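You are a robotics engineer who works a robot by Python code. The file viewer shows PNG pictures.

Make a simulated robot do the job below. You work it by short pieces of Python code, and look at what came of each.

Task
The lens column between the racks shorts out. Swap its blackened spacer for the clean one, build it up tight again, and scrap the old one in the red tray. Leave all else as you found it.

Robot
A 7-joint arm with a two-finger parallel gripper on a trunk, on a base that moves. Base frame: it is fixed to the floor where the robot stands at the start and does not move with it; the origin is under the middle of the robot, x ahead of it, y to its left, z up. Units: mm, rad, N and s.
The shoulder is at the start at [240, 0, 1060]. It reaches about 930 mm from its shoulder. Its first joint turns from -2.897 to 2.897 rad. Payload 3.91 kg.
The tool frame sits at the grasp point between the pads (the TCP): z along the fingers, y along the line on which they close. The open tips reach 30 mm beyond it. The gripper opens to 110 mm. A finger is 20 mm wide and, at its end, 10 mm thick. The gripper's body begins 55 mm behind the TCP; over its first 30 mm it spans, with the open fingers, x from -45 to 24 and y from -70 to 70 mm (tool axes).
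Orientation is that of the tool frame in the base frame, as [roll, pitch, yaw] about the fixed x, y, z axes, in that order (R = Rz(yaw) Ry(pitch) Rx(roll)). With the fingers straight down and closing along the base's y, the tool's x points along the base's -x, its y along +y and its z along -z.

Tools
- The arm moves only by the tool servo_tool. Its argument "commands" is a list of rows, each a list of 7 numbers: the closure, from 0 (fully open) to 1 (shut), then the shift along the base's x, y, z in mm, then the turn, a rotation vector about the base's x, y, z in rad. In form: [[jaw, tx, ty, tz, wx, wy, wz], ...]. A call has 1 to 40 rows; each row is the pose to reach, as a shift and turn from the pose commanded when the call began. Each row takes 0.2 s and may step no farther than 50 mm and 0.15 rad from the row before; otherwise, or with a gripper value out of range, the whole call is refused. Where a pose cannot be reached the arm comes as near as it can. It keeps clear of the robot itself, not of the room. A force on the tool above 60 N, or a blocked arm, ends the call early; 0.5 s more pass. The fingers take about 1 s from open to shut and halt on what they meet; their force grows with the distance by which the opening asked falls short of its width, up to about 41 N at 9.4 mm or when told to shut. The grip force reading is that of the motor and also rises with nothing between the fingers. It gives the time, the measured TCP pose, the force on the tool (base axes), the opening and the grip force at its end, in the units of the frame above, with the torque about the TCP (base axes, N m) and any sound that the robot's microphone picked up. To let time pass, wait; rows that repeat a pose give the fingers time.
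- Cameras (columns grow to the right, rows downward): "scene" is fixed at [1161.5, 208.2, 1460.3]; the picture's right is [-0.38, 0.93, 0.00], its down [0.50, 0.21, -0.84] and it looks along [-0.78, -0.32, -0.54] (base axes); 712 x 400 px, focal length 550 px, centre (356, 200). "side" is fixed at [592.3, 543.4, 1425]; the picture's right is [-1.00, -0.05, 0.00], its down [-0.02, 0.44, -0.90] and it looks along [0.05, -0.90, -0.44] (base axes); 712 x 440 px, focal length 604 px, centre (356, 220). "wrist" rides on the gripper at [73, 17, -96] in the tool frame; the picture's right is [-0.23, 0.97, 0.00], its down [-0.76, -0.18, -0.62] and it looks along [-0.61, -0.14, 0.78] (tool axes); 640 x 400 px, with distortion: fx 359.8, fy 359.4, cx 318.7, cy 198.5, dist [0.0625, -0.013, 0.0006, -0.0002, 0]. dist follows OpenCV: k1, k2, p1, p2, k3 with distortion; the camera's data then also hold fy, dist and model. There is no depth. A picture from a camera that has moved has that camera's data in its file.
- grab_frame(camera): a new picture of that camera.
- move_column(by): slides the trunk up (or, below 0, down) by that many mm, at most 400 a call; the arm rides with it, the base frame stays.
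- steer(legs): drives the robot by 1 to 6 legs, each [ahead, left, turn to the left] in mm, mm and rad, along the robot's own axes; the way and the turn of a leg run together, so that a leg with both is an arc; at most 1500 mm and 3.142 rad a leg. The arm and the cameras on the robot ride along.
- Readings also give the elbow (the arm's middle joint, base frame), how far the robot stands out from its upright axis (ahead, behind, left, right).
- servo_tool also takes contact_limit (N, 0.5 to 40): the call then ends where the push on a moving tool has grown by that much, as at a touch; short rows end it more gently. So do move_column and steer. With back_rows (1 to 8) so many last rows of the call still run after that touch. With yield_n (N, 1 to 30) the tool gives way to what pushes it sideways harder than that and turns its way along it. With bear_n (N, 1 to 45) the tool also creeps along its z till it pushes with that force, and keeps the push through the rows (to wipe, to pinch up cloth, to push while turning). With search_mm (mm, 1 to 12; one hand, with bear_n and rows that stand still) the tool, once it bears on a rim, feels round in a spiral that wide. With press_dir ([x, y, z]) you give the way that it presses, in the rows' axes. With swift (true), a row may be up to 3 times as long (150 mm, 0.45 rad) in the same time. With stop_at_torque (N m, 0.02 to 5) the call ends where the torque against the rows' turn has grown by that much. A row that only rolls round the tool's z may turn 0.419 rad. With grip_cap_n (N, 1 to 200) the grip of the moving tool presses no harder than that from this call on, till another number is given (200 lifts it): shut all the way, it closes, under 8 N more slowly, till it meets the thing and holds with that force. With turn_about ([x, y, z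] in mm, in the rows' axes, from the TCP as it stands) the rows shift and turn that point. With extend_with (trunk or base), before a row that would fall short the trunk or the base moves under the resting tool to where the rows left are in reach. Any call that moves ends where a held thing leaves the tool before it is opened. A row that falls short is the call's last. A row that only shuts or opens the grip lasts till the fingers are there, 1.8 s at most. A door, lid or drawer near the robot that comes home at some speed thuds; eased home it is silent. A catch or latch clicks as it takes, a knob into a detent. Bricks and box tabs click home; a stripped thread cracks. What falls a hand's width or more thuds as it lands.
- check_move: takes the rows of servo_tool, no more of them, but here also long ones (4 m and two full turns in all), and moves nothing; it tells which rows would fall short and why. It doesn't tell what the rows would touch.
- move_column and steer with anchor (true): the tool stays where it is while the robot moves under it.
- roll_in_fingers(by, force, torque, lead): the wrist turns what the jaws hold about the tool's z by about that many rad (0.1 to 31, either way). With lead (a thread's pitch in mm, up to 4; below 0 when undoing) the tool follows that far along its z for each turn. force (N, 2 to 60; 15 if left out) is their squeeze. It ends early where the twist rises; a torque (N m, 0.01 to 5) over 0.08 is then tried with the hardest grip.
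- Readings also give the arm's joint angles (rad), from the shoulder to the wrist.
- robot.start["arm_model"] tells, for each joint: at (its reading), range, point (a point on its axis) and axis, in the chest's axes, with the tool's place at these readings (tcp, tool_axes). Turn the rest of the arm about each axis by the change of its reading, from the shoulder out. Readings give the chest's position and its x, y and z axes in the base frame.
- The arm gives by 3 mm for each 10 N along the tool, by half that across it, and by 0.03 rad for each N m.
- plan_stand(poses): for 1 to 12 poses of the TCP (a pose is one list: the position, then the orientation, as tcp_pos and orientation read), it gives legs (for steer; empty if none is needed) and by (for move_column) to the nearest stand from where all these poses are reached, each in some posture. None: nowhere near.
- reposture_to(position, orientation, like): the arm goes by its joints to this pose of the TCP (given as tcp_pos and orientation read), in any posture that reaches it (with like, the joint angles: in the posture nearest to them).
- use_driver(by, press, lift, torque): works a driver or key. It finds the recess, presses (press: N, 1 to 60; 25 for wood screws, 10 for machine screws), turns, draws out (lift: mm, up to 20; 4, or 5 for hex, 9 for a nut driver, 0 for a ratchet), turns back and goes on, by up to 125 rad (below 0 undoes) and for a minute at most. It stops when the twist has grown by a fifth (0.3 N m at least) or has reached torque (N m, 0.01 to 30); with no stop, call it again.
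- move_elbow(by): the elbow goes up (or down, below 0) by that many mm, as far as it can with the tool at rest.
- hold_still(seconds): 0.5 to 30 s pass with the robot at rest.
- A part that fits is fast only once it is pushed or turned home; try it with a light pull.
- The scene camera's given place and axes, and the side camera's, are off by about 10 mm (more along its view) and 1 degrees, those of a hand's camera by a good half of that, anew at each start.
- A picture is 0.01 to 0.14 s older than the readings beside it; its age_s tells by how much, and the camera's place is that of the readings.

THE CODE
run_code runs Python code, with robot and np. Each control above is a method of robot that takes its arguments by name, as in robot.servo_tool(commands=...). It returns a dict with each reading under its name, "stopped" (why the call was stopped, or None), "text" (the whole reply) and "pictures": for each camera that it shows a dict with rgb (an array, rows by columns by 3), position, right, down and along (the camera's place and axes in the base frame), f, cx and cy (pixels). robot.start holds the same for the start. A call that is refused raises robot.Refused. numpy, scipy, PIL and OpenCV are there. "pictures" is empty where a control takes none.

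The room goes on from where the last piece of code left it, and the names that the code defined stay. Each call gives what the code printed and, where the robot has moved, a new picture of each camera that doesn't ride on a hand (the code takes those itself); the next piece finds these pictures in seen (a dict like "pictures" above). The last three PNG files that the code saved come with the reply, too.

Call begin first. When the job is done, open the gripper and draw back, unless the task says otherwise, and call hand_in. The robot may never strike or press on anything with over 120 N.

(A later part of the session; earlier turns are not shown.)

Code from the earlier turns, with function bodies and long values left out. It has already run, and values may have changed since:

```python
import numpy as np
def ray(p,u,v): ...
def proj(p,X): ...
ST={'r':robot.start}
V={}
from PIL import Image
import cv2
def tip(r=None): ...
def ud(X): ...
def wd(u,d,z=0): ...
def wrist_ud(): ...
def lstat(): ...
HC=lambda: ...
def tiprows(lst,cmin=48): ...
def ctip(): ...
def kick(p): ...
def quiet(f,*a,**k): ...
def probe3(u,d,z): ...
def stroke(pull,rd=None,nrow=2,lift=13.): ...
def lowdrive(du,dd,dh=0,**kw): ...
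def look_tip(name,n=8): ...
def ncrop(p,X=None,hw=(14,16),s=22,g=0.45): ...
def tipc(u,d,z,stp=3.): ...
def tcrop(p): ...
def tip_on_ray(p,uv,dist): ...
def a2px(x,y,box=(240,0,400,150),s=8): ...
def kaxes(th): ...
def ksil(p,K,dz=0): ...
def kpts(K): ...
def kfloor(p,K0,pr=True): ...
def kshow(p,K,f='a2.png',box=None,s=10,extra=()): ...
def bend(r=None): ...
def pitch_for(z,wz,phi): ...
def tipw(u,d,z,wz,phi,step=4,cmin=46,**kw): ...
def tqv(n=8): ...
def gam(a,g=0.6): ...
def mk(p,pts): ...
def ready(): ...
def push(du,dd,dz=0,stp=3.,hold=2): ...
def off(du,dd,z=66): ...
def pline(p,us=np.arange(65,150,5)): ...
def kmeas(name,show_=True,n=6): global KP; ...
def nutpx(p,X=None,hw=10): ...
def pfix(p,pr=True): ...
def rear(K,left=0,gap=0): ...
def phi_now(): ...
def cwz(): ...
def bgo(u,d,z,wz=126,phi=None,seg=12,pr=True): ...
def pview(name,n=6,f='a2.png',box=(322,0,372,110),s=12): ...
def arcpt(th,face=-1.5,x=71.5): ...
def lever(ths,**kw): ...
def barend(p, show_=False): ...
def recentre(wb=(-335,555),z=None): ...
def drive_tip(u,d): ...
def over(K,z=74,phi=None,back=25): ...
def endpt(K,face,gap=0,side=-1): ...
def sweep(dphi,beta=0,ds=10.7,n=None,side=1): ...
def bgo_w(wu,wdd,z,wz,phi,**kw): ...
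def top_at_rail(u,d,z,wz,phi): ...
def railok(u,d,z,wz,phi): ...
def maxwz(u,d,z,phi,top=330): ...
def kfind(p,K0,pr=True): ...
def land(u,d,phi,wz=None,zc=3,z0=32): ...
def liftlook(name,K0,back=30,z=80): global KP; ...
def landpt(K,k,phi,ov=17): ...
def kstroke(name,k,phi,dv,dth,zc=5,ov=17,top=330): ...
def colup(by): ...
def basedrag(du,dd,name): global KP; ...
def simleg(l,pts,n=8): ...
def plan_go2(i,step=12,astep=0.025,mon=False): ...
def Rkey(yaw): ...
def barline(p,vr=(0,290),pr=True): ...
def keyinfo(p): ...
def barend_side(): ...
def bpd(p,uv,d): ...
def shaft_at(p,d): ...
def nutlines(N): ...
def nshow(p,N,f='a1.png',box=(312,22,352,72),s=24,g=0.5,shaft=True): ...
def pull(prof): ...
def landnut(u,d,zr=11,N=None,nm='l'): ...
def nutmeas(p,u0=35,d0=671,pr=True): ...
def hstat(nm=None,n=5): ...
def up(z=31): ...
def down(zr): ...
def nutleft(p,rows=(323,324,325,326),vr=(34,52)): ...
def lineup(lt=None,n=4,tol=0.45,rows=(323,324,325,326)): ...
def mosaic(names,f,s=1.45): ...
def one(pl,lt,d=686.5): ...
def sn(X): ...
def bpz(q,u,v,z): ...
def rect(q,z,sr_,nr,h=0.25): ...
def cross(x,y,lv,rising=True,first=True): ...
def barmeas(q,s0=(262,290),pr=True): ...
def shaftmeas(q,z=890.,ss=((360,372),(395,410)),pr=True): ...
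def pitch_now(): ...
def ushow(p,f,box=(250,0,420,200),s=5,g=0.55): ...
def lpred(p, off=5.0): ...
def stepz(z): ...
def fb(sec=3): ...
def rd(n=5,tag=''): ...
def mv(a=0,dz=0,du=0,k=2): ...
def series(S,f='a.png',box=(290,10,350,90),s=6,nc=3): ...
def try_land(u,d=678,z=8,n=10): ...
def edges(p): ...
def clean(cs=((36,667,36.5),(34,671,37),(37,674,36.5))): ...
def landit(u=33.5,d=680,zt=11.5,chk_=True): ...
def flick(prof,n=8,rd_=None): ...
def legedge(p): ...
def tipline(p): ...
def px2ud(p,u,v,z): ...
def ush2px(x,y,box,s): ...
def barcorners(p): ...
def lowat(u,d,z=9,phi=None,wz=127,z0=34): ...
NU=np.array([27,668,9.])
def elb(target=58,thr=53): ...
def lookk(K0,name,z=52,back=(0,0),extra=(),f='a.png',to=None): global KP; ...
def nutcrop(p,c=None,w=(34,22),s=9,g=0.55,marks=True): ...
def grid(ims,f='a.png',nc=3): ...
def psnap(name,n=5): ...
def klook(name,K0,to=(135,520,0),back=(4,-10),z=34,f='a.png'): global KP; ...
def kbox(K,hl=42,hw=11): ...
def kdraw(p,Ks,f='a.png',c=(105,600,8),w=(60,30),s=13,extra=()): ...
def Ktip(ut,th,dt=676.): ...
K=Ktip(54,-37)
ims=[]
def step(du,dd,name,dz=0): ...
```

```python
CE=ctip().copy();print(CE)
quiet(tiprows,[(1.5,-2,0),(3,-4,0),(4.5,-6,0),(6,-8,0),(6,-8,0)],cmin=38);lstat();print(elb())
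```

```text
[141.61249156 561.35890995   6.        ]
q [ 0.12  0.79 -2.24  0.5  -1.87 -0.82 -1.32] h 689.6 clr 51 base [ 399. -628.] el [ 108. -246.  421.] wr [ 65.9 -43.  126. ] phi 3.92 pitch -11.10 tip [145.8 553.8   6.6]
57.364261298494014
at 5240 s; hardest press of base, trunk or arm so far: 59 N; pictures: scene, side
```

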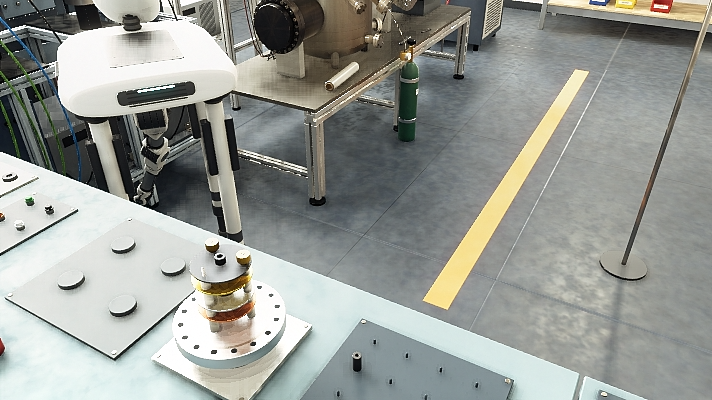

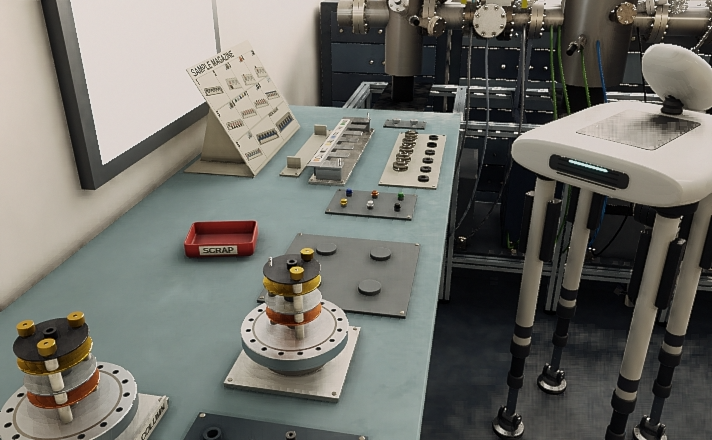

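```python
c=ctip();quiet(tipc,c[0]+4,c[1]-6,24);bgo(c[0]+27,c[1]-46,26,126,4,seg=15);print(elb())
lowdrive(-22,34,contact_limit=15);lstat();print(elb());print(ud(ST['r']['chest position']).round(0))
```

```text
min clr 50
q [ 0.42  0.8  -2.27  0.88 -1.89 -0.78 -1.6 ] h 691.2 clr 50 base [ 399. -628.] el [  57. -297.  424.] wr [ 93.5 -93.7 126.7] phi 3.96 pitch -9.06 tip [174.1 507.   28.8]
52.832775089043274
after drive clr 53
q [ 0.44  0.79 -2.26  0.89 -1.91 -0.76 -1.6 ] h 690.3 clr 49 base [ 375. -596.] el [  32. -268.  422.] wr [ 66.7 -62.6 126.5] phi 3.46 pitch -9.46 tip [142.  538.   24.3]
q [ 0.44  0.79 -2.26  0.89 -1.91 -0.76 -1.6 ] h 690.3 clr 49 base [ 375. -596.] el [  32. -268.  422.] wr [ 66.7 -62.6 126.5] phi 3.46 pitch -9.46 tip [142.  538.   24.3]
55.82414927346852
[ 292. -485.  690.]
at 5248 s; hardest press of base, trunk or arm so far: 59 N; pictures: scene, side
```

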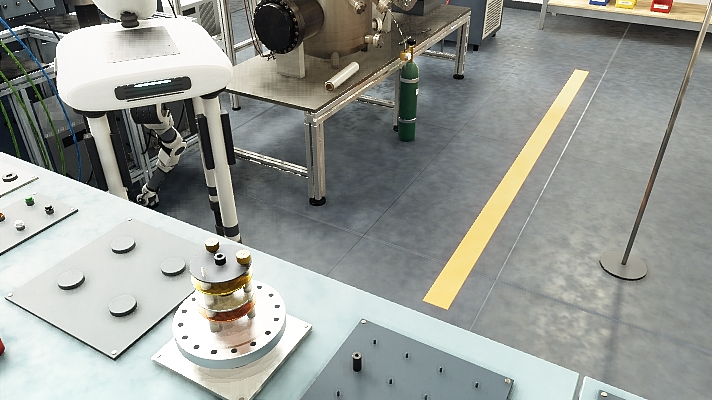

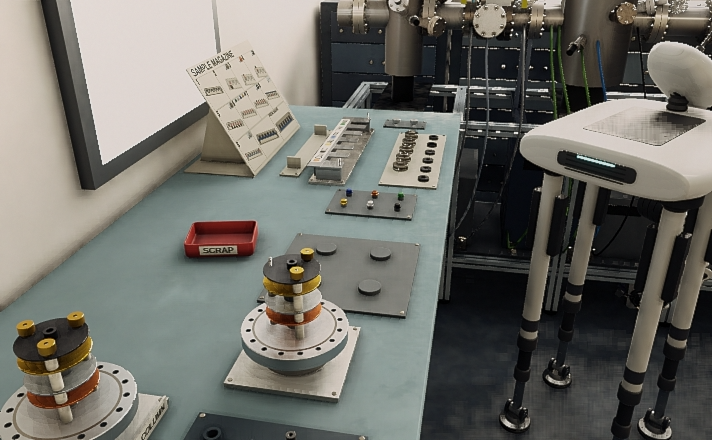

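```python
lowat(149,549,z=8,phi=1.5,z0=30);ims=[]
def step(du,dd,name,dz=0,c=(55,645,8)):
    t=push(du,dd,dz,stp=1.5);print('    tq',tqv(2),'wrist',wrist_ud().round(0));ims.append(nutcrop(psnap(name),c=c,w=(40,20),s=10,marks=False));elb()
ims.append(nutcrop(psnap('pq0'),c=(55,645,8),w=(40,20),s=10,marks=False))
step(-8,12,'pq1');step(-3,3.8,'pq2');step(-3,3.8,'pq3')
grid(ims,nc=2);lstat()
```

```text
down at [147.5 549.2   7.3] [ 0.264  0.005 -0.01 ] clr 48
bar end [140.8 561.4   9.4] clr 51
    tq [0.286 0.025 0.256] wrist [ 89. -39. 128.]
bar end [138.4 564.    8.6] clr 54
    tq [0.292 0.065 0.797] wrist [ 84. -36. 127.]
bar end [135.7 568.5   9.2] clr 55
    tq [ 0.257  0.095 -0.314] wrist [ 81. -32. 126.]
q [ 0.27  0.81 -2.26  0.77 -1.74 -0.77 -1.6 ] h 691.1 clr 55 base [ 375. -596.] el [  57. -234.  426.] wr [ 81.2 -31.6 126.3] phi 1.45 pitch -10.87 tip [135.3 568.6   9.2]
at 5263 s; hardest press of base, trunk or arm so far: 59 N; pictures: scene, side, a.png
```

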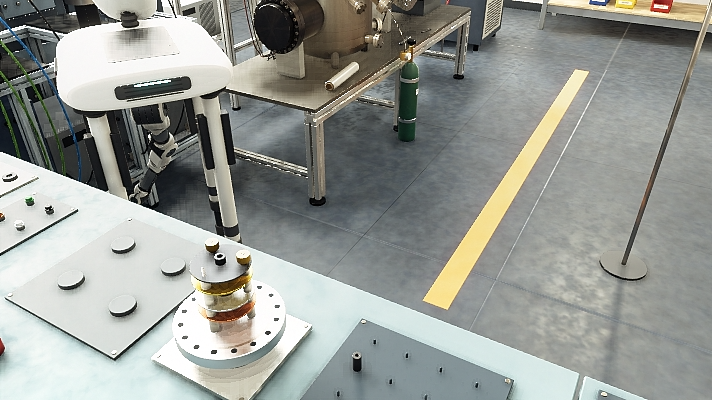

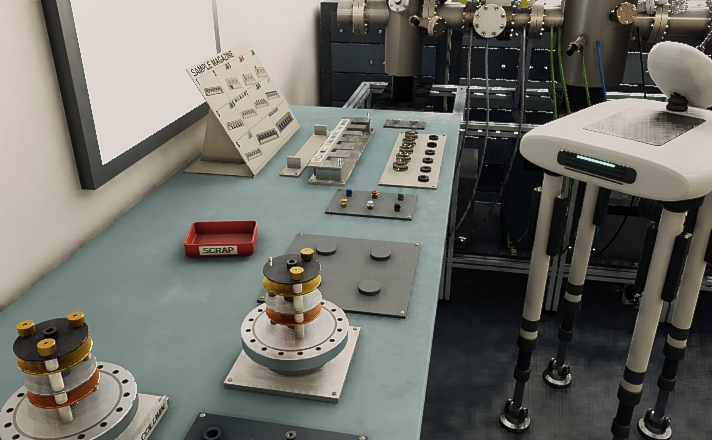

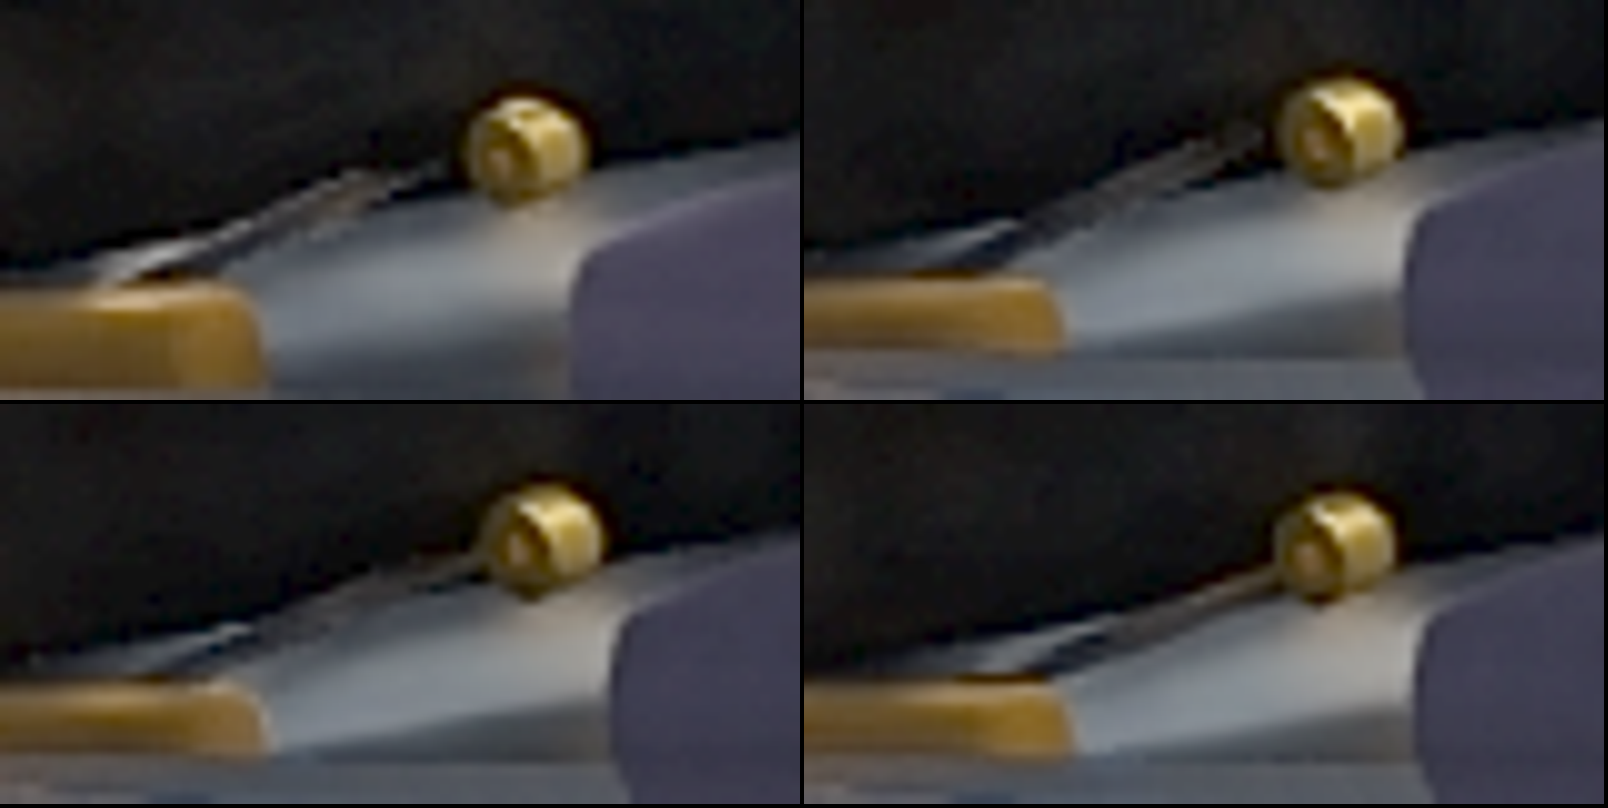

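```python
ims=[nutcrop(V['pq3'],c=(40,650,8),w=(40,20),s=10,marks=False)]
for i in range(3): step(-3.2,3.7,'pr%d'%i,c=(40,650,8))
grid(ims,nc=2);lstat()
```

```text
bar end [132.3 572.    9.2] clr 55
    tq [0.246 0.035 0.415] wrist [ 78. -28. 127.]
bar end [128.6 577.    9.3] clr 55
    tq [ 0.239  0.095 -0.251] wrist [ 76. -23. 126.]
bar end [124.4 579.7   8.2] clr 56
    tq [0.239 0.045 0.888] wrist [ 72. -20. 127.]
q [ 0.22  0.81 -2.25  0.69 -1.75 -0.78 -1.53] h 691.1 clr 56 base [ 375. -596.] el [  66. -224.  427.] wr [ 71.5 -20.3 126.6] phi 1.34 pitch -10.99 tip [124.5 579.7   8.2]
at 5270 s; hardest press of base, trunk or arm so far: 59 N; pictures: scene, side, a.png
```

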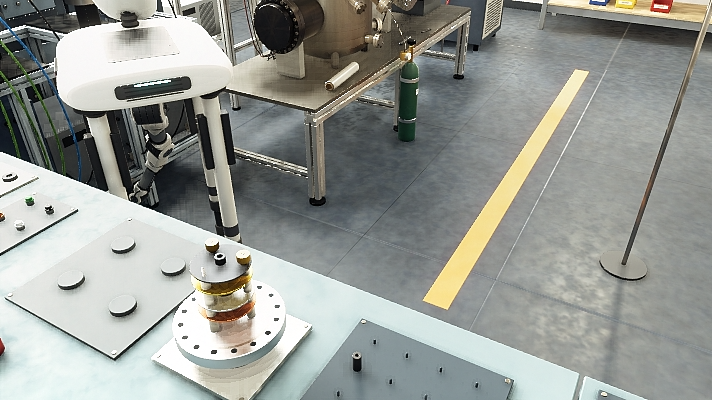

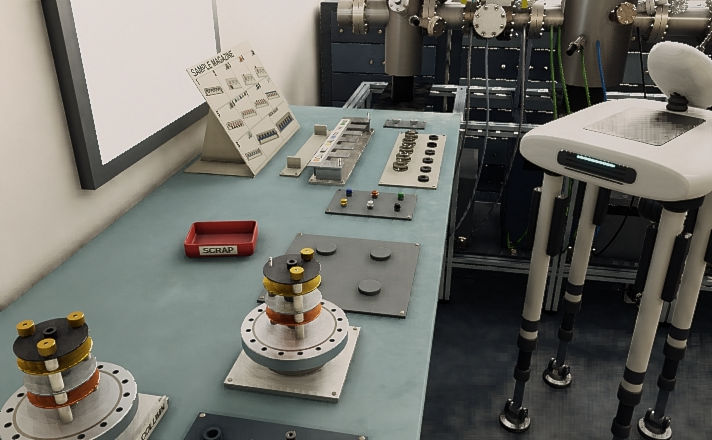

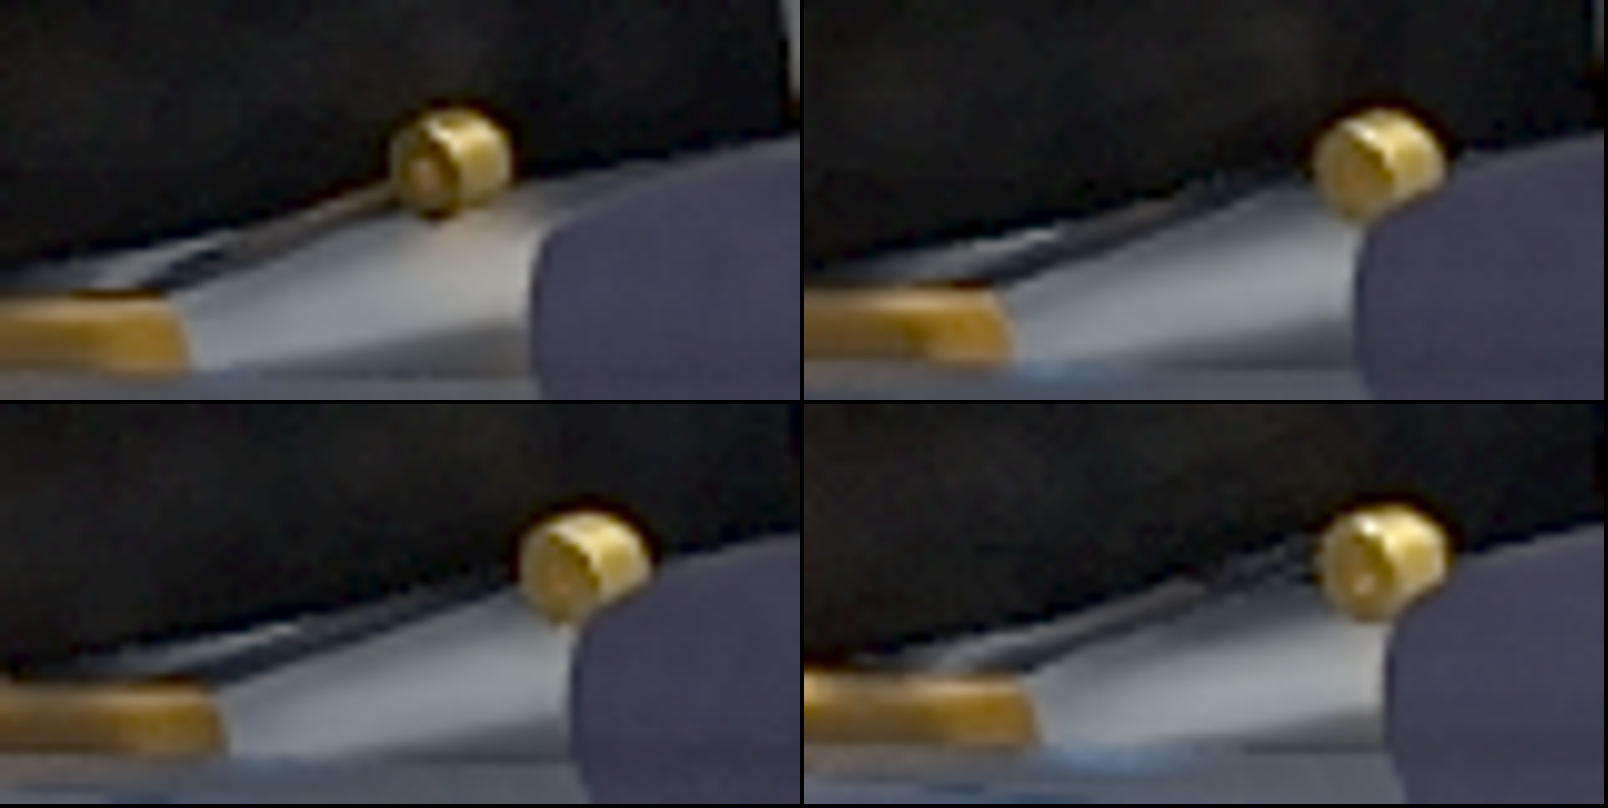

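```python
def nutblob(p,c,r=12):
    uv=proj(p,wd(*c));x0,y0=(uv-r).astype(int);a=p['rgb'][y0:y0+2*r,x0:x0+2*r].astype(np.float32);Y=cv2.resize(a[...,0]-a[...,2],None,fx=8,fy=8,interpolation=cv2.INTER_CUBIC);G=cv2.resize(a[...,0],None,fx=8,fy=8,interpolation=cv2.INTER_CUBIC)
    m=(Y>0.3*np.percentile(Y,97)).astype(np.uint8);n,lab,stats,cen=cv2.connectedComponentsWithStats(m);i=1+np.argmax(stats[1:,4]);x,y,w,h,A=stats[i]
    return np.array([x0+(x+w/2)/8-.5,y0+(y+h/2)/8-.5]),(w/8,h/8)
def onplane(p,uv,z):
    d=ray(p,*uv);d=d if np.ndim(d)==1 else d[1];o=np.array(p['position']);return ud(o+d*(z-o[2])/d[2])
for n,c in [('pq0',NU),('pq1',NU),('pq2',NU),('pq3',NU),('pr0',(10,650,9)),('pr1',(10,650,9)),('pr2',(10,650,9))]:
    p=V[n];uv,sz=nutblob(p,c);print(n,uv.round(1),sz,onplane(p,uv,9).round(1))
```

```text
pq0 [356.8 116.8] (np.float64(14.125), np.float64(11.0)) [ 31.8 648.9   9. ]
pq1 [356.8 115.1] (np.float64(9.875), np.float64(10.625)) [ 21.6 680.1   9. ]
pq2 [356.5 114.6] (np.float64(9.5), np.float64(10.5)) [ 22.1 678.    9. ]
pq3 [353.6 113.2] (np.float64(14.0), np.float64(10.75)) [ 31.1 650.1   9. ]
pr0 [354.2 123.4] (np.float64(10.625), np.float64(12.0)) [ 11.3 649.7   9. ]
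pr1 [353.4 122.3] (np.float64(10.75), np.float64(12.125)) [ 11.6 645.5   9. ]
pr2 [352.8 120.9] (np.float64(11.125), np.float64(11.875)) [ 10.4 647.4   9. ]
at 5270 s; hardest press of base, trunk or arm so far: 59 N; pictures: none, as the robot has not moved
```

```python
NU=[10,647,9]
print(list(V.keys()))
a=seen['side']['rgb'][100:330,420:660].astype(float);Image.fromarray((255*(a/255)**0.5).astype(np.uint8)).resize((1200,1150),Image.BICUBIC).save('a.png')
a=V['pr2']['rgb'].astype(float);Image.fromarray(np.rot90((255*(a/255)**0.55).astype(np.uint8)).copy()).resize((800,1280),Image.BICUBIC).save('a1.png')
```

```text
['w0', 'w1', 'w2', 'w3', 'w4', 'w5', 'w6', 'w7', 'c0', 'c1', 'c2', 'c3', 'c4', 'c5', 'c6', 'c7', 'c8', 't0', 't1', 't2', 't3', 't4', 't5', 'd0', 'd1', 'd2', 'd3', 'd4', 'd5', 'd6', 'd7', 'd8', 'f0', 'f14', 'f30', 'r0', 'r1', 'r2', 'r3', 'r4', 'r5', 'r6', 'r7', 'r8', 'r9', 'r10', 'g0', 'g1', 'g2', 'g3', 'g4', 'g5', 'g6', 'g7', 'g8', 'g9', 'g10', 'g11', 'n0', 'n1', 'n2', 'n3', 'n4', 'nB', 'pkB', 'nC', 'pkC', 'k0', 'k1', 'k2', 'k3', 'kPa', 'kPb', 's0', 's1', 'pksA', 'pksB', 'pksC', 'y0', 'y1', 'y2', 'yPa', 'yPb', 'pkold', 'p0', 'tr', 'h0', 'h1', 'dk', 'dc', 'yon', 'kon', 'nip0', 'nip1', 'nb', 'f1', 'f2', 'f3', 'f4', 'f5', 'f6', 'f7', 'f8', 'f9', 'f10', 'f11', 'f12', 'f13', 'f16', 'f17', 'f18', 'f19', 'f20', 'f21', 'f22', 'f23', 'f24', 'f25', 'f26', 'f27', 'f28', 'f31', 'f29', 'f32', 'f33', 'f34', 'f35', 'f36', 'f37', 'f38', 'f39', 'f40', 'tmp', 'u0', 'u1', 'u2', 'b0', 'b1', 'b2', 'b3', 'b4', 'b5', 'bm0', 'bm1', 'bm2', 'pd', 'pd2', 'pd3', 'be0', 'be1', 'be2', 'be3', 'be4', 'bh', 'bt', 'bt2', 'v0', 'v1', 'v2', 'v3', 'v4', 'm0', 'm1', 'm2', 'now', 'l0', 'l1', 'l2', 'l3', 'l4', 'key0', 'key1', 'key2', 'key3', 'tray1', 'key4', 'key5', 'key6', 'key7', 'kb0', 'kb1',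 'kb2', 'kb3', 'kb4', 'kb5', 'kb6', 'kb7', 'kb8', 'kb9', 'g8a', 'g8b', 'g8c', 'g8d', 'g8e', 'g8f', 'gr0', 'gr1', 'gr2', 'hcal', 'in0', 'in1', 'in2', 'in3', 'hcal2', 'nud0', 'nud1', 'in4', 'in5', 'in5b', 'in6', 'in7', 'in8', 'in9', 'st0a', 'st0b', 'st1a', 'st1b', 'st1c', 'pr', 'st1d', 'fl12', 'fl6', 'fl2', 'fl-2', 'st1e', 'st1f', 'st2a', 'st2b', 'st2c', 'st2d', 'rock', 'c9', 'c10', 'c11', 'c12', 'c13', 'c14', 'c15', 'c16', 'c17', 'c18', 'c19', 'c20', 'k4', 'k5', 'k6', 'k7', 'k8a', 'k8', 'k9', 'k10', 'k11', 'k12a', 'k12b', 'k12', 'k13b', 'k13', 'k14', 'k15', 'k16', 'k17', 'k18a', 'k18', 'k19', 'k20', 'k21', 'k22', 'm3', 'm4', 'k23', 'k24', 'k25', 'k26', 'k27', 'k28a', 'k28', 'k29a', 'k29', 'k30a', 'k30b', 'k31', 'k32a', 'k32b', 'k33', 'k34a', 'k34b', 'k35', 'k36', 'k37', 'k38', 'k39', 'k40', 'k41', 'k42', 'k43', 'k44', 'k45', 'k46', 'k47', 'k48', 'k49', 'k50', 'k51', 'k52', 'k53', 'k54', 'k55', 'k56', 'h2', 'h3', 'h4', 'rig_rest', 'h5', 'rig_free', 'h6', 'n5', 'n6', 'n7', 'n8', 'n9', 'n10a', 'n10b', 'n11', 'n12', 'n13a', 'n13b', 'pr0', 'pr1', 'pr2', 'pr3', 'pr4', 'pr5', 'pr6', 'pr7', 'n14a', 'n14b', 'n15', 'lu', 'x0', 'x1', 'y3', 'y4', 'y9', 'z0', 'z1', 'z2', 'z3', 'n16', 'side_kit', 'pk0', 'pk1', 'pk2', 'pk3', 'pk4', 'pk5', 'pk6', 'pk7', 'pk8', 'pk9', 'pk10', 'pk11', 'pk12', 't', 's2', 's3', 's4', 's5', 's6', 's7', 's8', 'ta', 'nv0', 'nv1', 'nv2', 'nv3', 's9', 'pu0', 'pl1', 'pl2', 'pl3', 'pm0', 'pm1', 'pm2', 'pm3', 'pn0', 'pn1', 'po0', 'po1', 'po2', 'po3', 'pq0', 'pq1', 'pq2', 'pq3']
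at 5270 s; hardest press of base, trunk or arm so far: 59 N; pictures: a.png, a1.png
```

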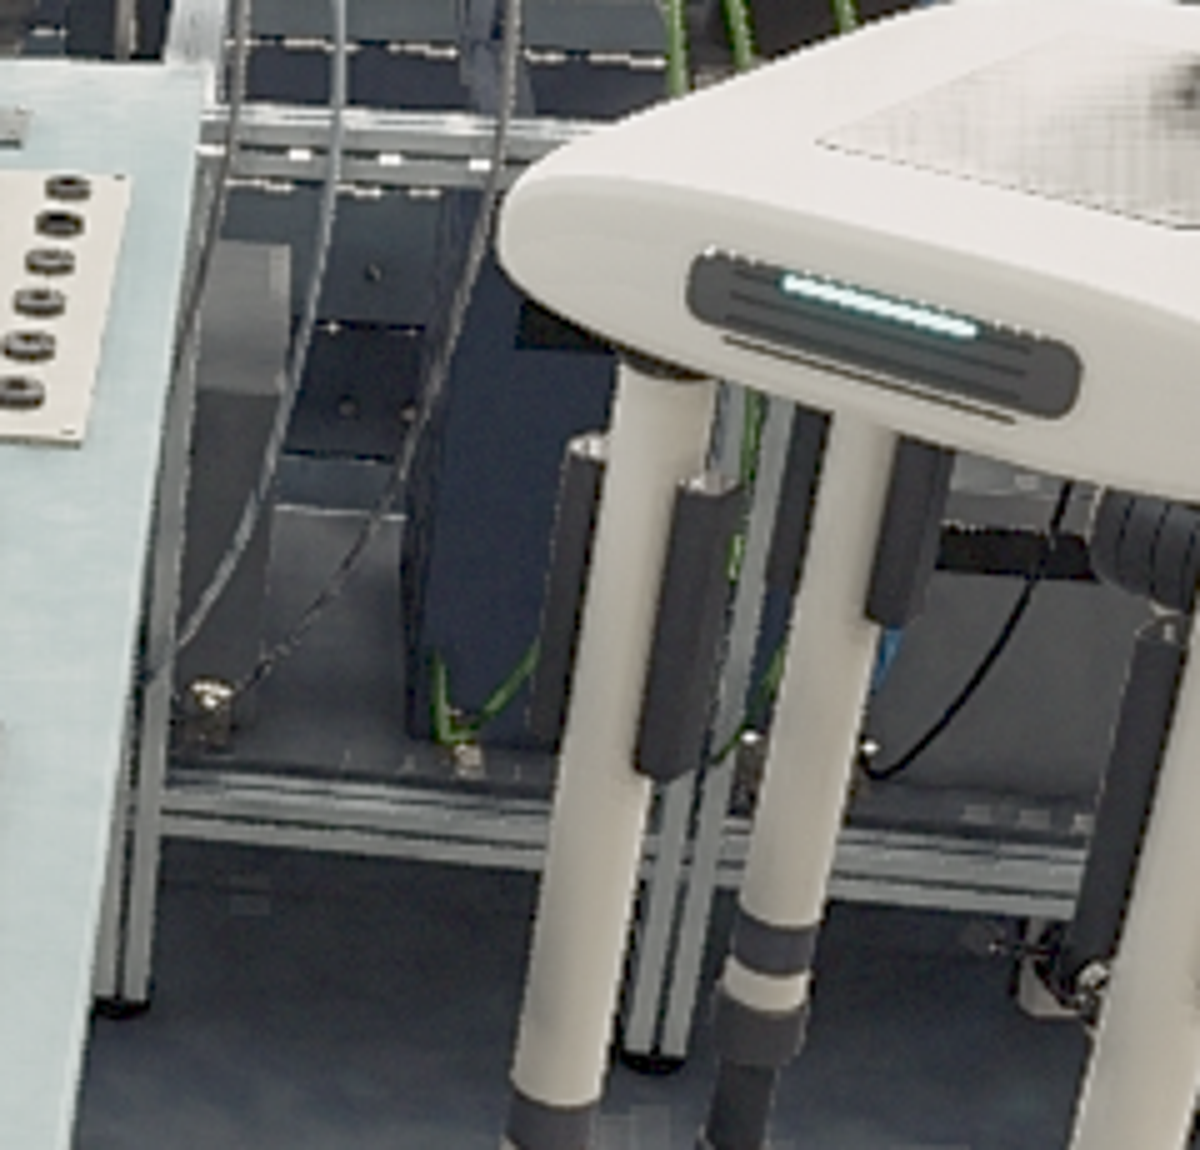

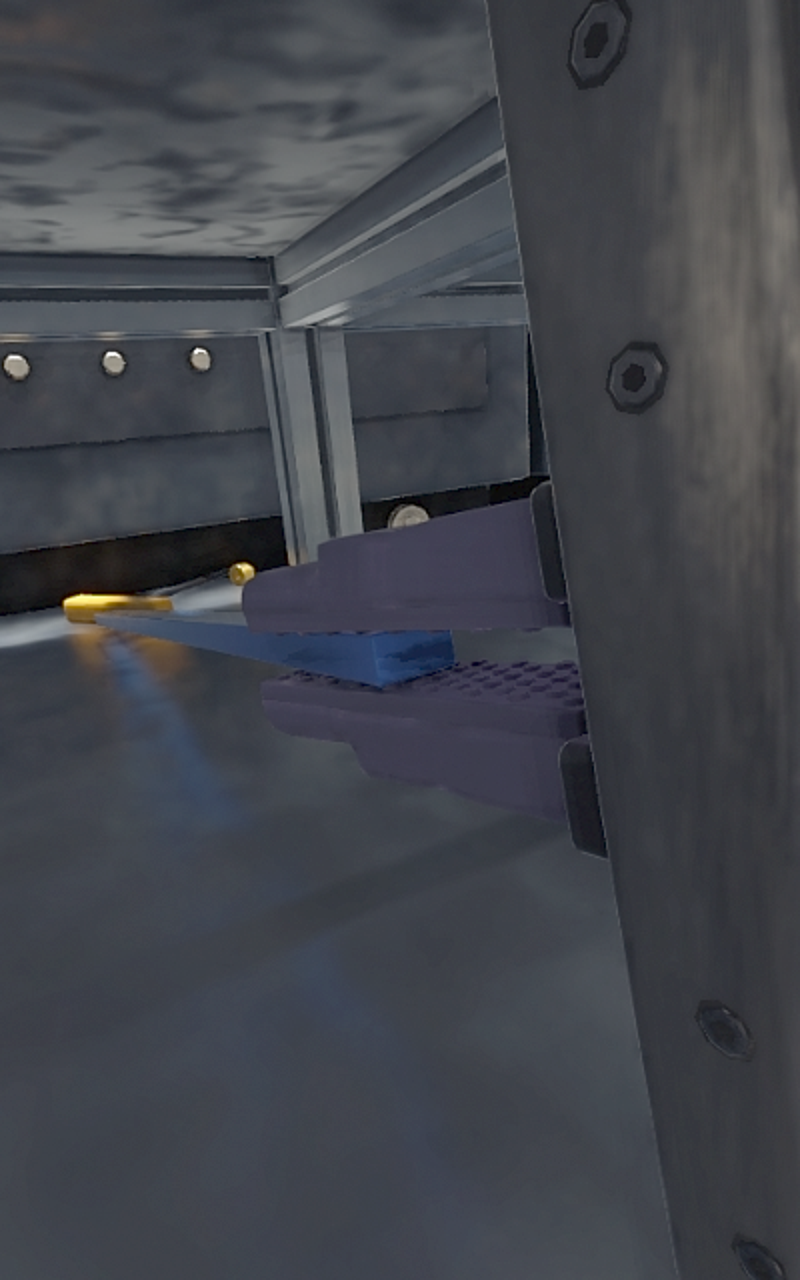

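```python
for d in (540,550,560,570,578): w=maxwz(111,d,4,0);print(d,w,round(pitch_for(4,w,0),1))
quiet(push,5,-9);c=ctip();quiet(tipc,c[0]+2,c[1]-8,30);elb()
bgo(105,520,58,124,-2,seg=20);elb()
p=psnap('ps0',8);K=Ktip(20,-44);print(K);kdraw(p,[K],'a.png',c=(80,610,8),w=(55,28),s=14)
bgo(85,470,30,124,-3,seg=20);elb()
p=psnap('ps1',8);kdraw(p,[K],'a1.png',c=(70,610,8),w=(55,28),s=14)
```

```text
540 150 -13.6
550 150 -13.6
560 150 -13.6
570 150 -13.6
578 150 -13.6
min clr 45
q [ 0.52  0.79 -2.33  1.01 -1.74 -0.84 -1.8 ] h 691.1 clr 45 base [ 375. -596.] el [  24. -288.  421.] wr [ 87.2 -89.3 125.2] phi -1.96 pitch -6.25 tip [105.3 520.5  57. ]
[117.94683023 574.57308815 -44.        ]
min clr 45
q [ 0.66  0.83 -2.46  1.13 -1.7  -0.86 -1.86] h 690.1 clr 45 base [ 375. -596.] el [   1. -318.  426.] wr [  78.6 -136.8  121.8] phi -2.99 pitch -8.40 tip [ 85.8 470.3  30.8]
at 5281 s; hardest press of base, trunk or arm so far: 59 N; pictures: scene, side, a.png, a1.png
```

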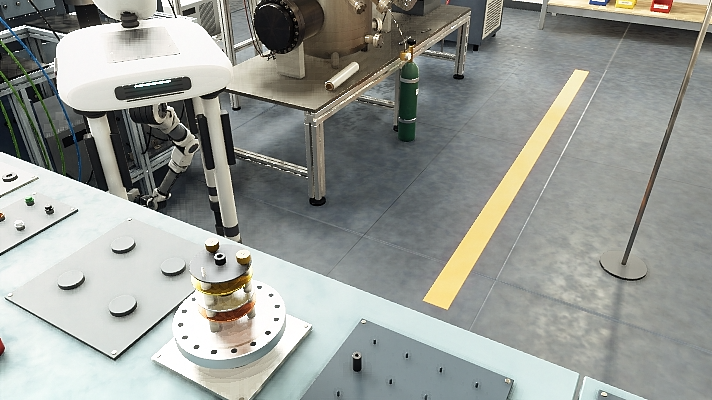

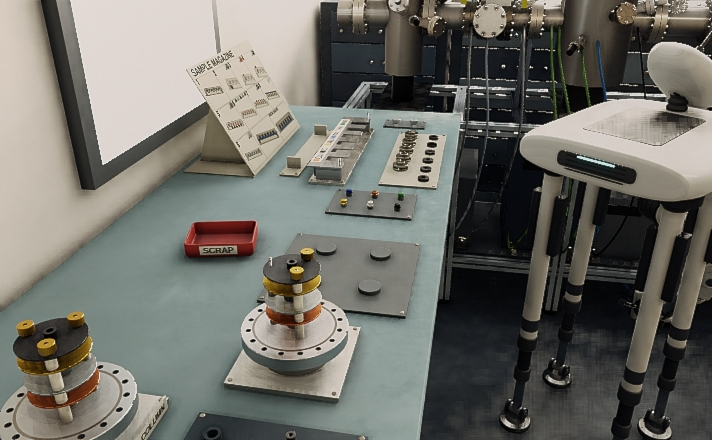

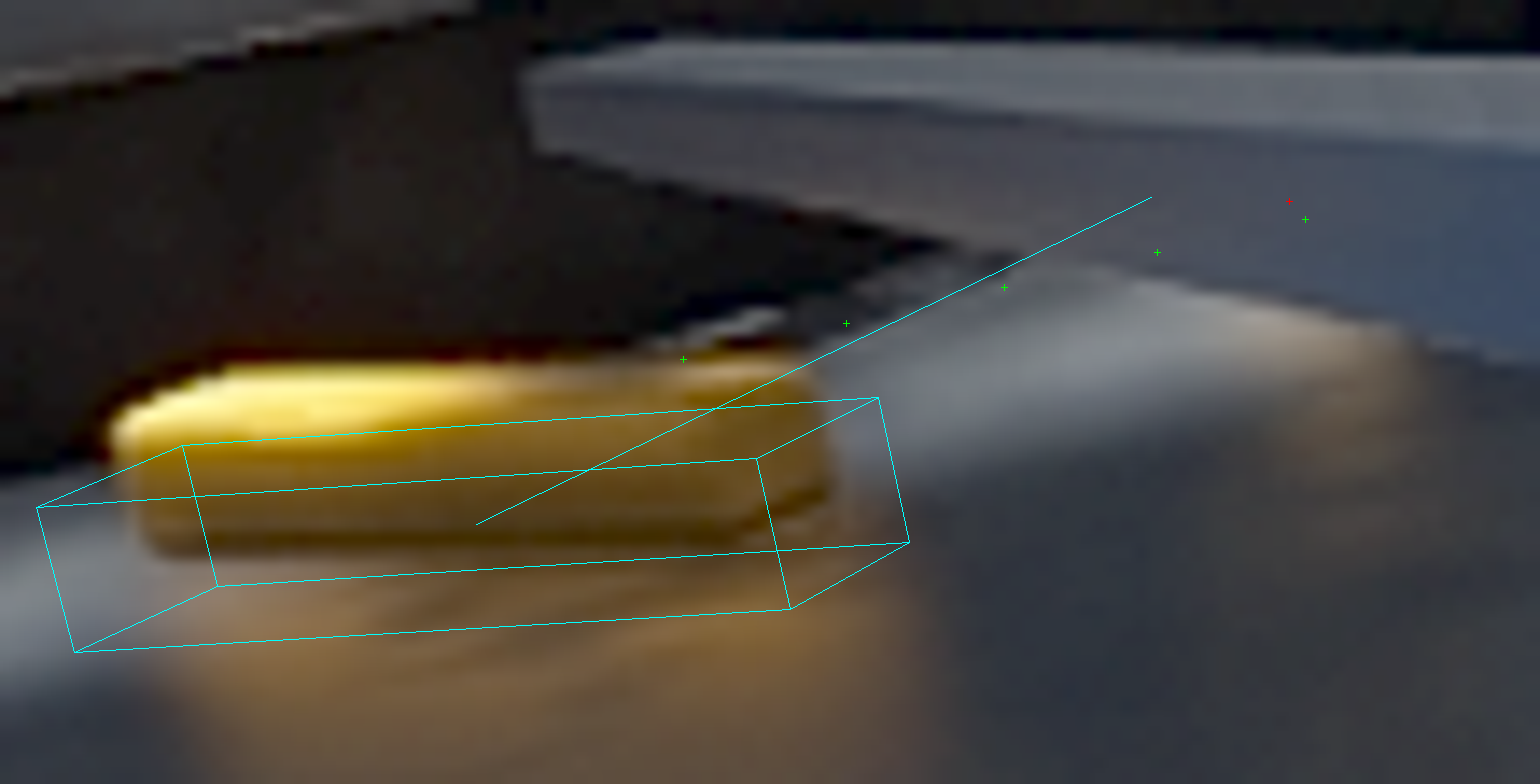

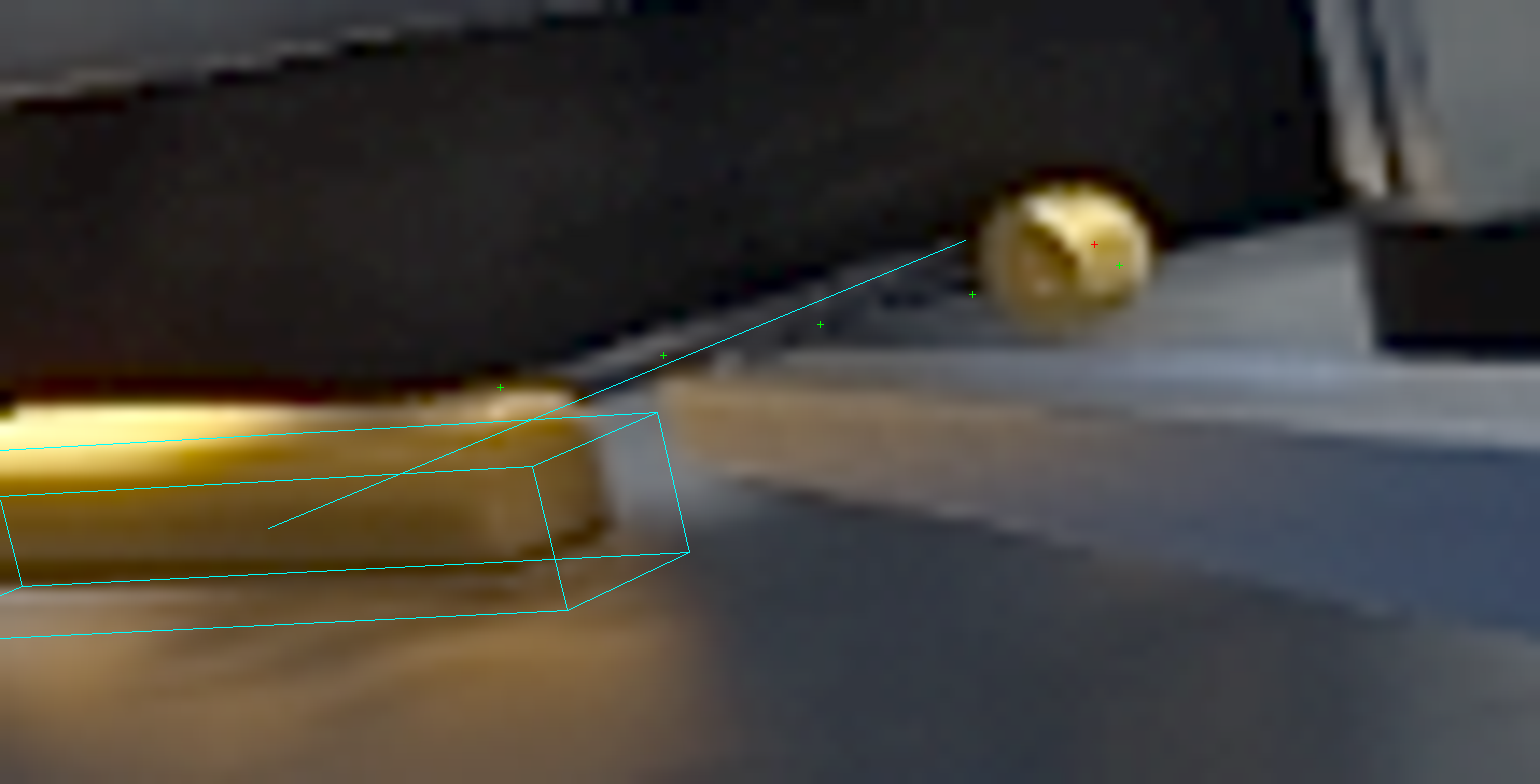

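```python
KP=np.array([118,591,-52.5])
elb();bgo(90,540,34,128,-2.5,seg=20);elb();bgo(90,580,32,128,-2.5,seg=12);elb()
print(railok(90,581,30,128,-2.5),railok(90,581,4,128,-2.5))
ims=[]
for z in (24,19,14,9,5):
    quiet(tipc,90,581,z);print(z,ud(tip()).round(1),tqv(2),wrist_ud().round(0))
    if z in(24,5): ims.append(kdraw(psnap('pt%d'%z),[KP],None,c=(65,620,8),w=(55,24),s=8))
grid(ims,nc=2);lstat()
```

```text
min clr 45
q [ 0.46  0.8  -2.28  0.94 -1.72 -0.78 -1.75] h 689.2 clr 48 base [ 375. -596.] el [  30. -272.  422.] wr [ 77.9 -66.  128.7] phi -2.47 pitch -8.92 tip [ 90.7 540.1  32.1]
min clr 54
q [ 0.25  0.8  -2.24  0.74 -1.67 -0.8  -1.63] h 690.3 clr 54 base [ 375. -596.] el [  60. -231.  424.] wr [ 78.1 -25.3 128.2] phi -2.46 pitch -8.93 tip [ 91.  580.7  31.6]
True True
24 [ 89.2 581.4  21.9] [0.252 0.02  0.892] [ 77. -23. 127.]
19 [ 90.4 580.7  20.9] [-0.003  0.025 -0.471] [ 78. -24. 127.]
14 [ 89.  582.1  19. ] [-0.44  -0.055 -0.135] [ 76. -22. 125.]
9 [ 90.1 581.8  17.1] [-0.683 -0.03   0.029] [ 78. -23. 123.]
5 [ 89.7 582.6  17.7] [-0.887  0.01  -0.375] [ 77. -22. 126.]
q [ 0.22  0.79 -2.23  0.69 -1.67 -0.79 -1.59] h 690.4 clr 53 base [ 375. -596.] el [  69. -226.  423.] wr [ 76.8 -21.6 125.6] phi -2.46 pitch -10.00 tip [ 89.8 582.5  17.6]
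at 5300 s; hardest press of base, trunk or arm so far: 59 N; pictures: scene, side, a.png
```

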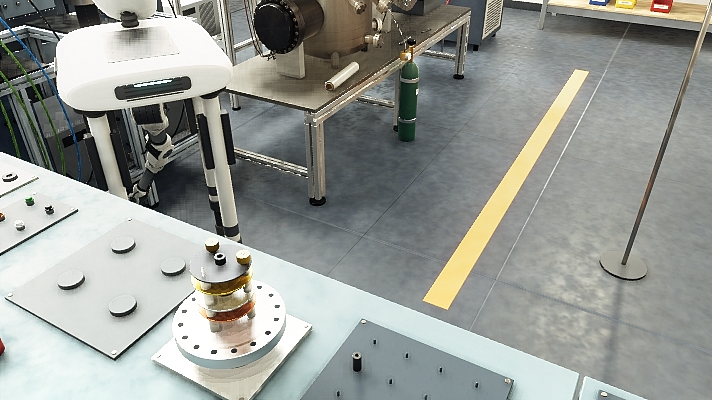

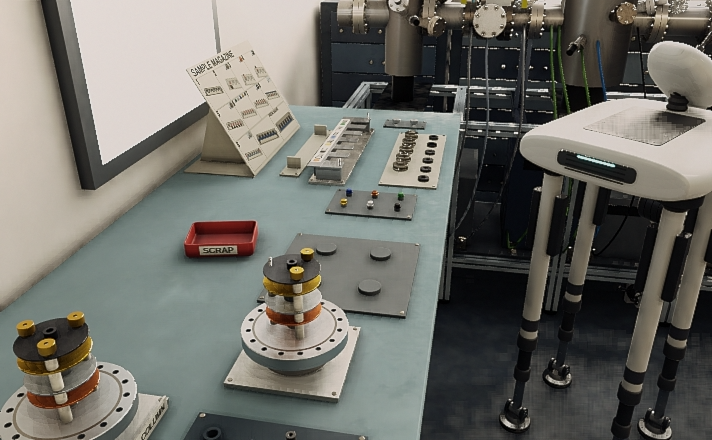

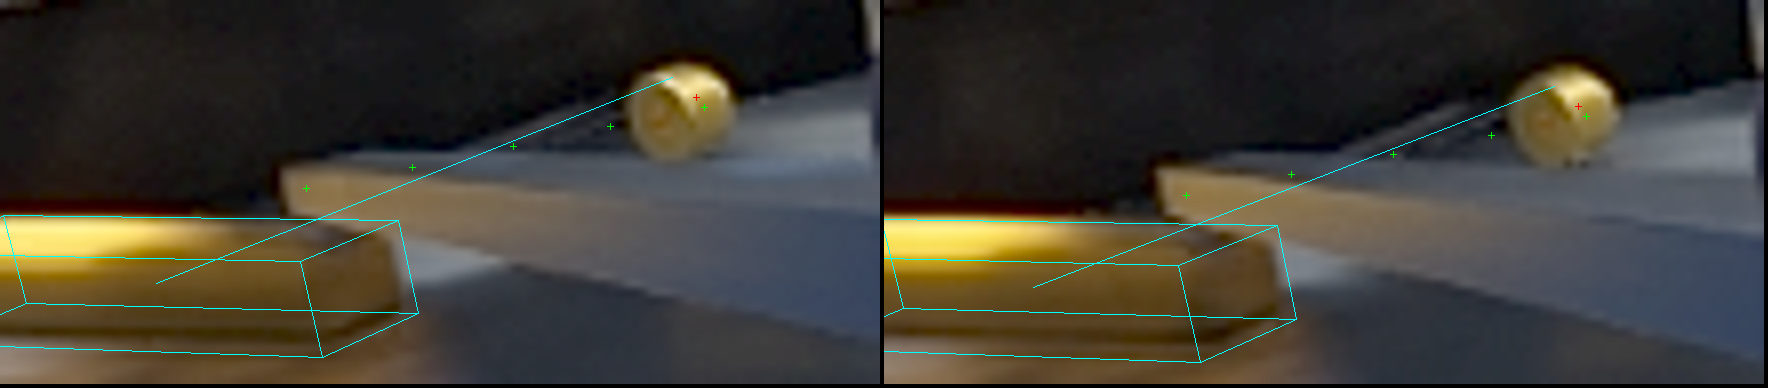

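```python
ims=[]
for i in range(3):
    push(8,-6.5,stp=2);print('   ',tqv(2));KP=KP+[8,-6.5,0];ims.append(kdraw(psnap('pu%d'%(i+1)),[KP],None,c=(75,620,8),w=(55,24),s=8))
grid(ims,nc=2);lstat()
```

```text
bar end [ 93.5 577.1  16.4] clr 51
    [-0.893 -0.255 -0.153]
bar end [103.8 569.7  16.6] clr 50
    [-0.914 -0.245  0.027]
bar end [111.6 563.6  16.4] clr 48
    [-0.919 -0.2   -0.353]
q [ 0.31  0.78 -2.23  0.84 -1.64 -0.78 -1.75] h 690.4 clr 48 base [ 375. -596.] el [  56. -245.  419.] wr [102.8 -40.6 123.8] phi -2.87 pitch -9.93 tip [111.4 563.7  16.5]
at 5308 s; hardest press of base, trunk or arm so far: 59 N; pictures: scene, side, a.png
```

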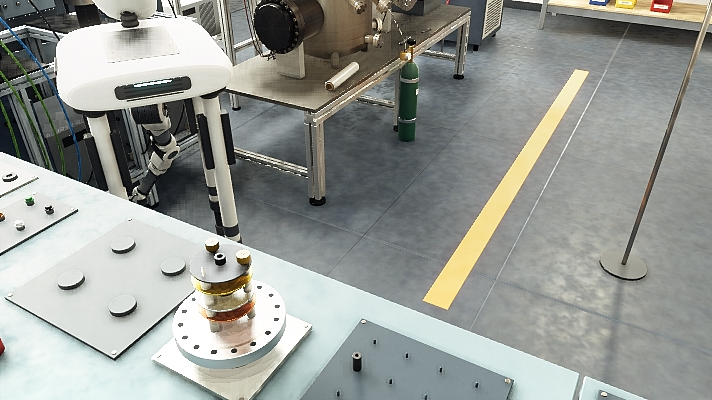

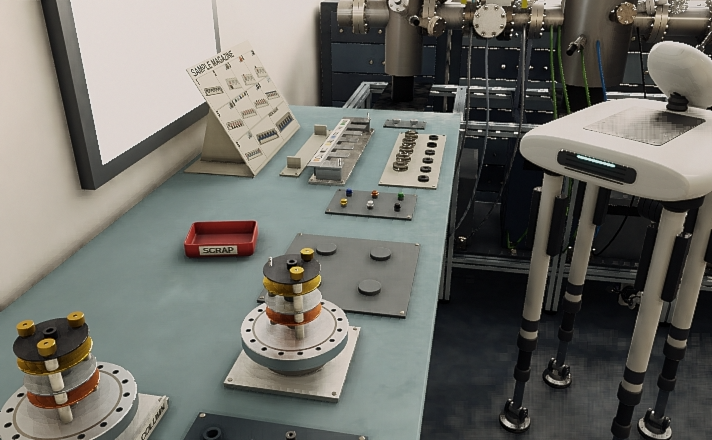

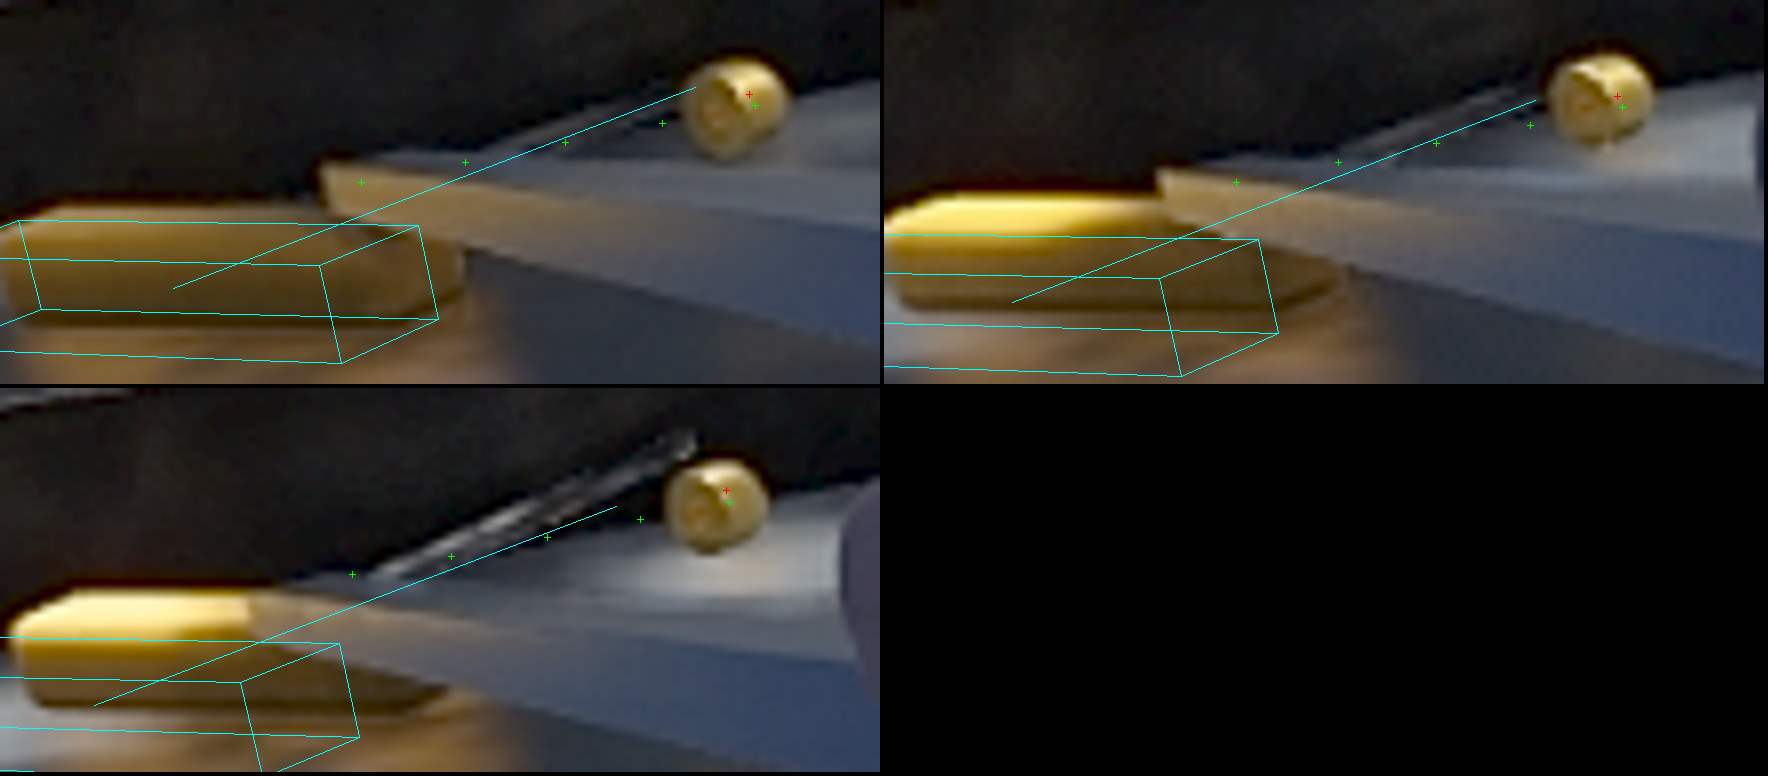

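```python
for z in (9,13,17,22,30): quiet(tipc,ctip()[0],ctip()[1],z)
elb();lstat();KP=np.array([118,591,-52.5])
kdraw(psnap('pv0'),[KP],'a1.png',c=(75,620,8),w=(55,24),s=10)
ims=[V[k]['rgb'] for k in ['side_kit','pk0','tray1','key0'] if V[k]['rgb'].shape[1]<=712]
grid([np.array(Image.fromarray(i).resize((int(i.shape[1]*1.3),int(i.shape[0]*1.3)),Image.BICUBIC)) for i in ims],nc=2)
```

```text
q [ 0.32  0.8  -2.26  0.88 -1.6  -0.79 -1.77] h 689.6 clr 52 base [ 375. -596.] el [  48. -244.  423.] wr [102.2 -43.  127. ] phi -2.81 pitch -9.38 tip [111.5 562.4  25.6]
at 5314 s; hardest press of base, trunk or arm so far: 59 N; pictures: scene, side, a1.png, a.png
```

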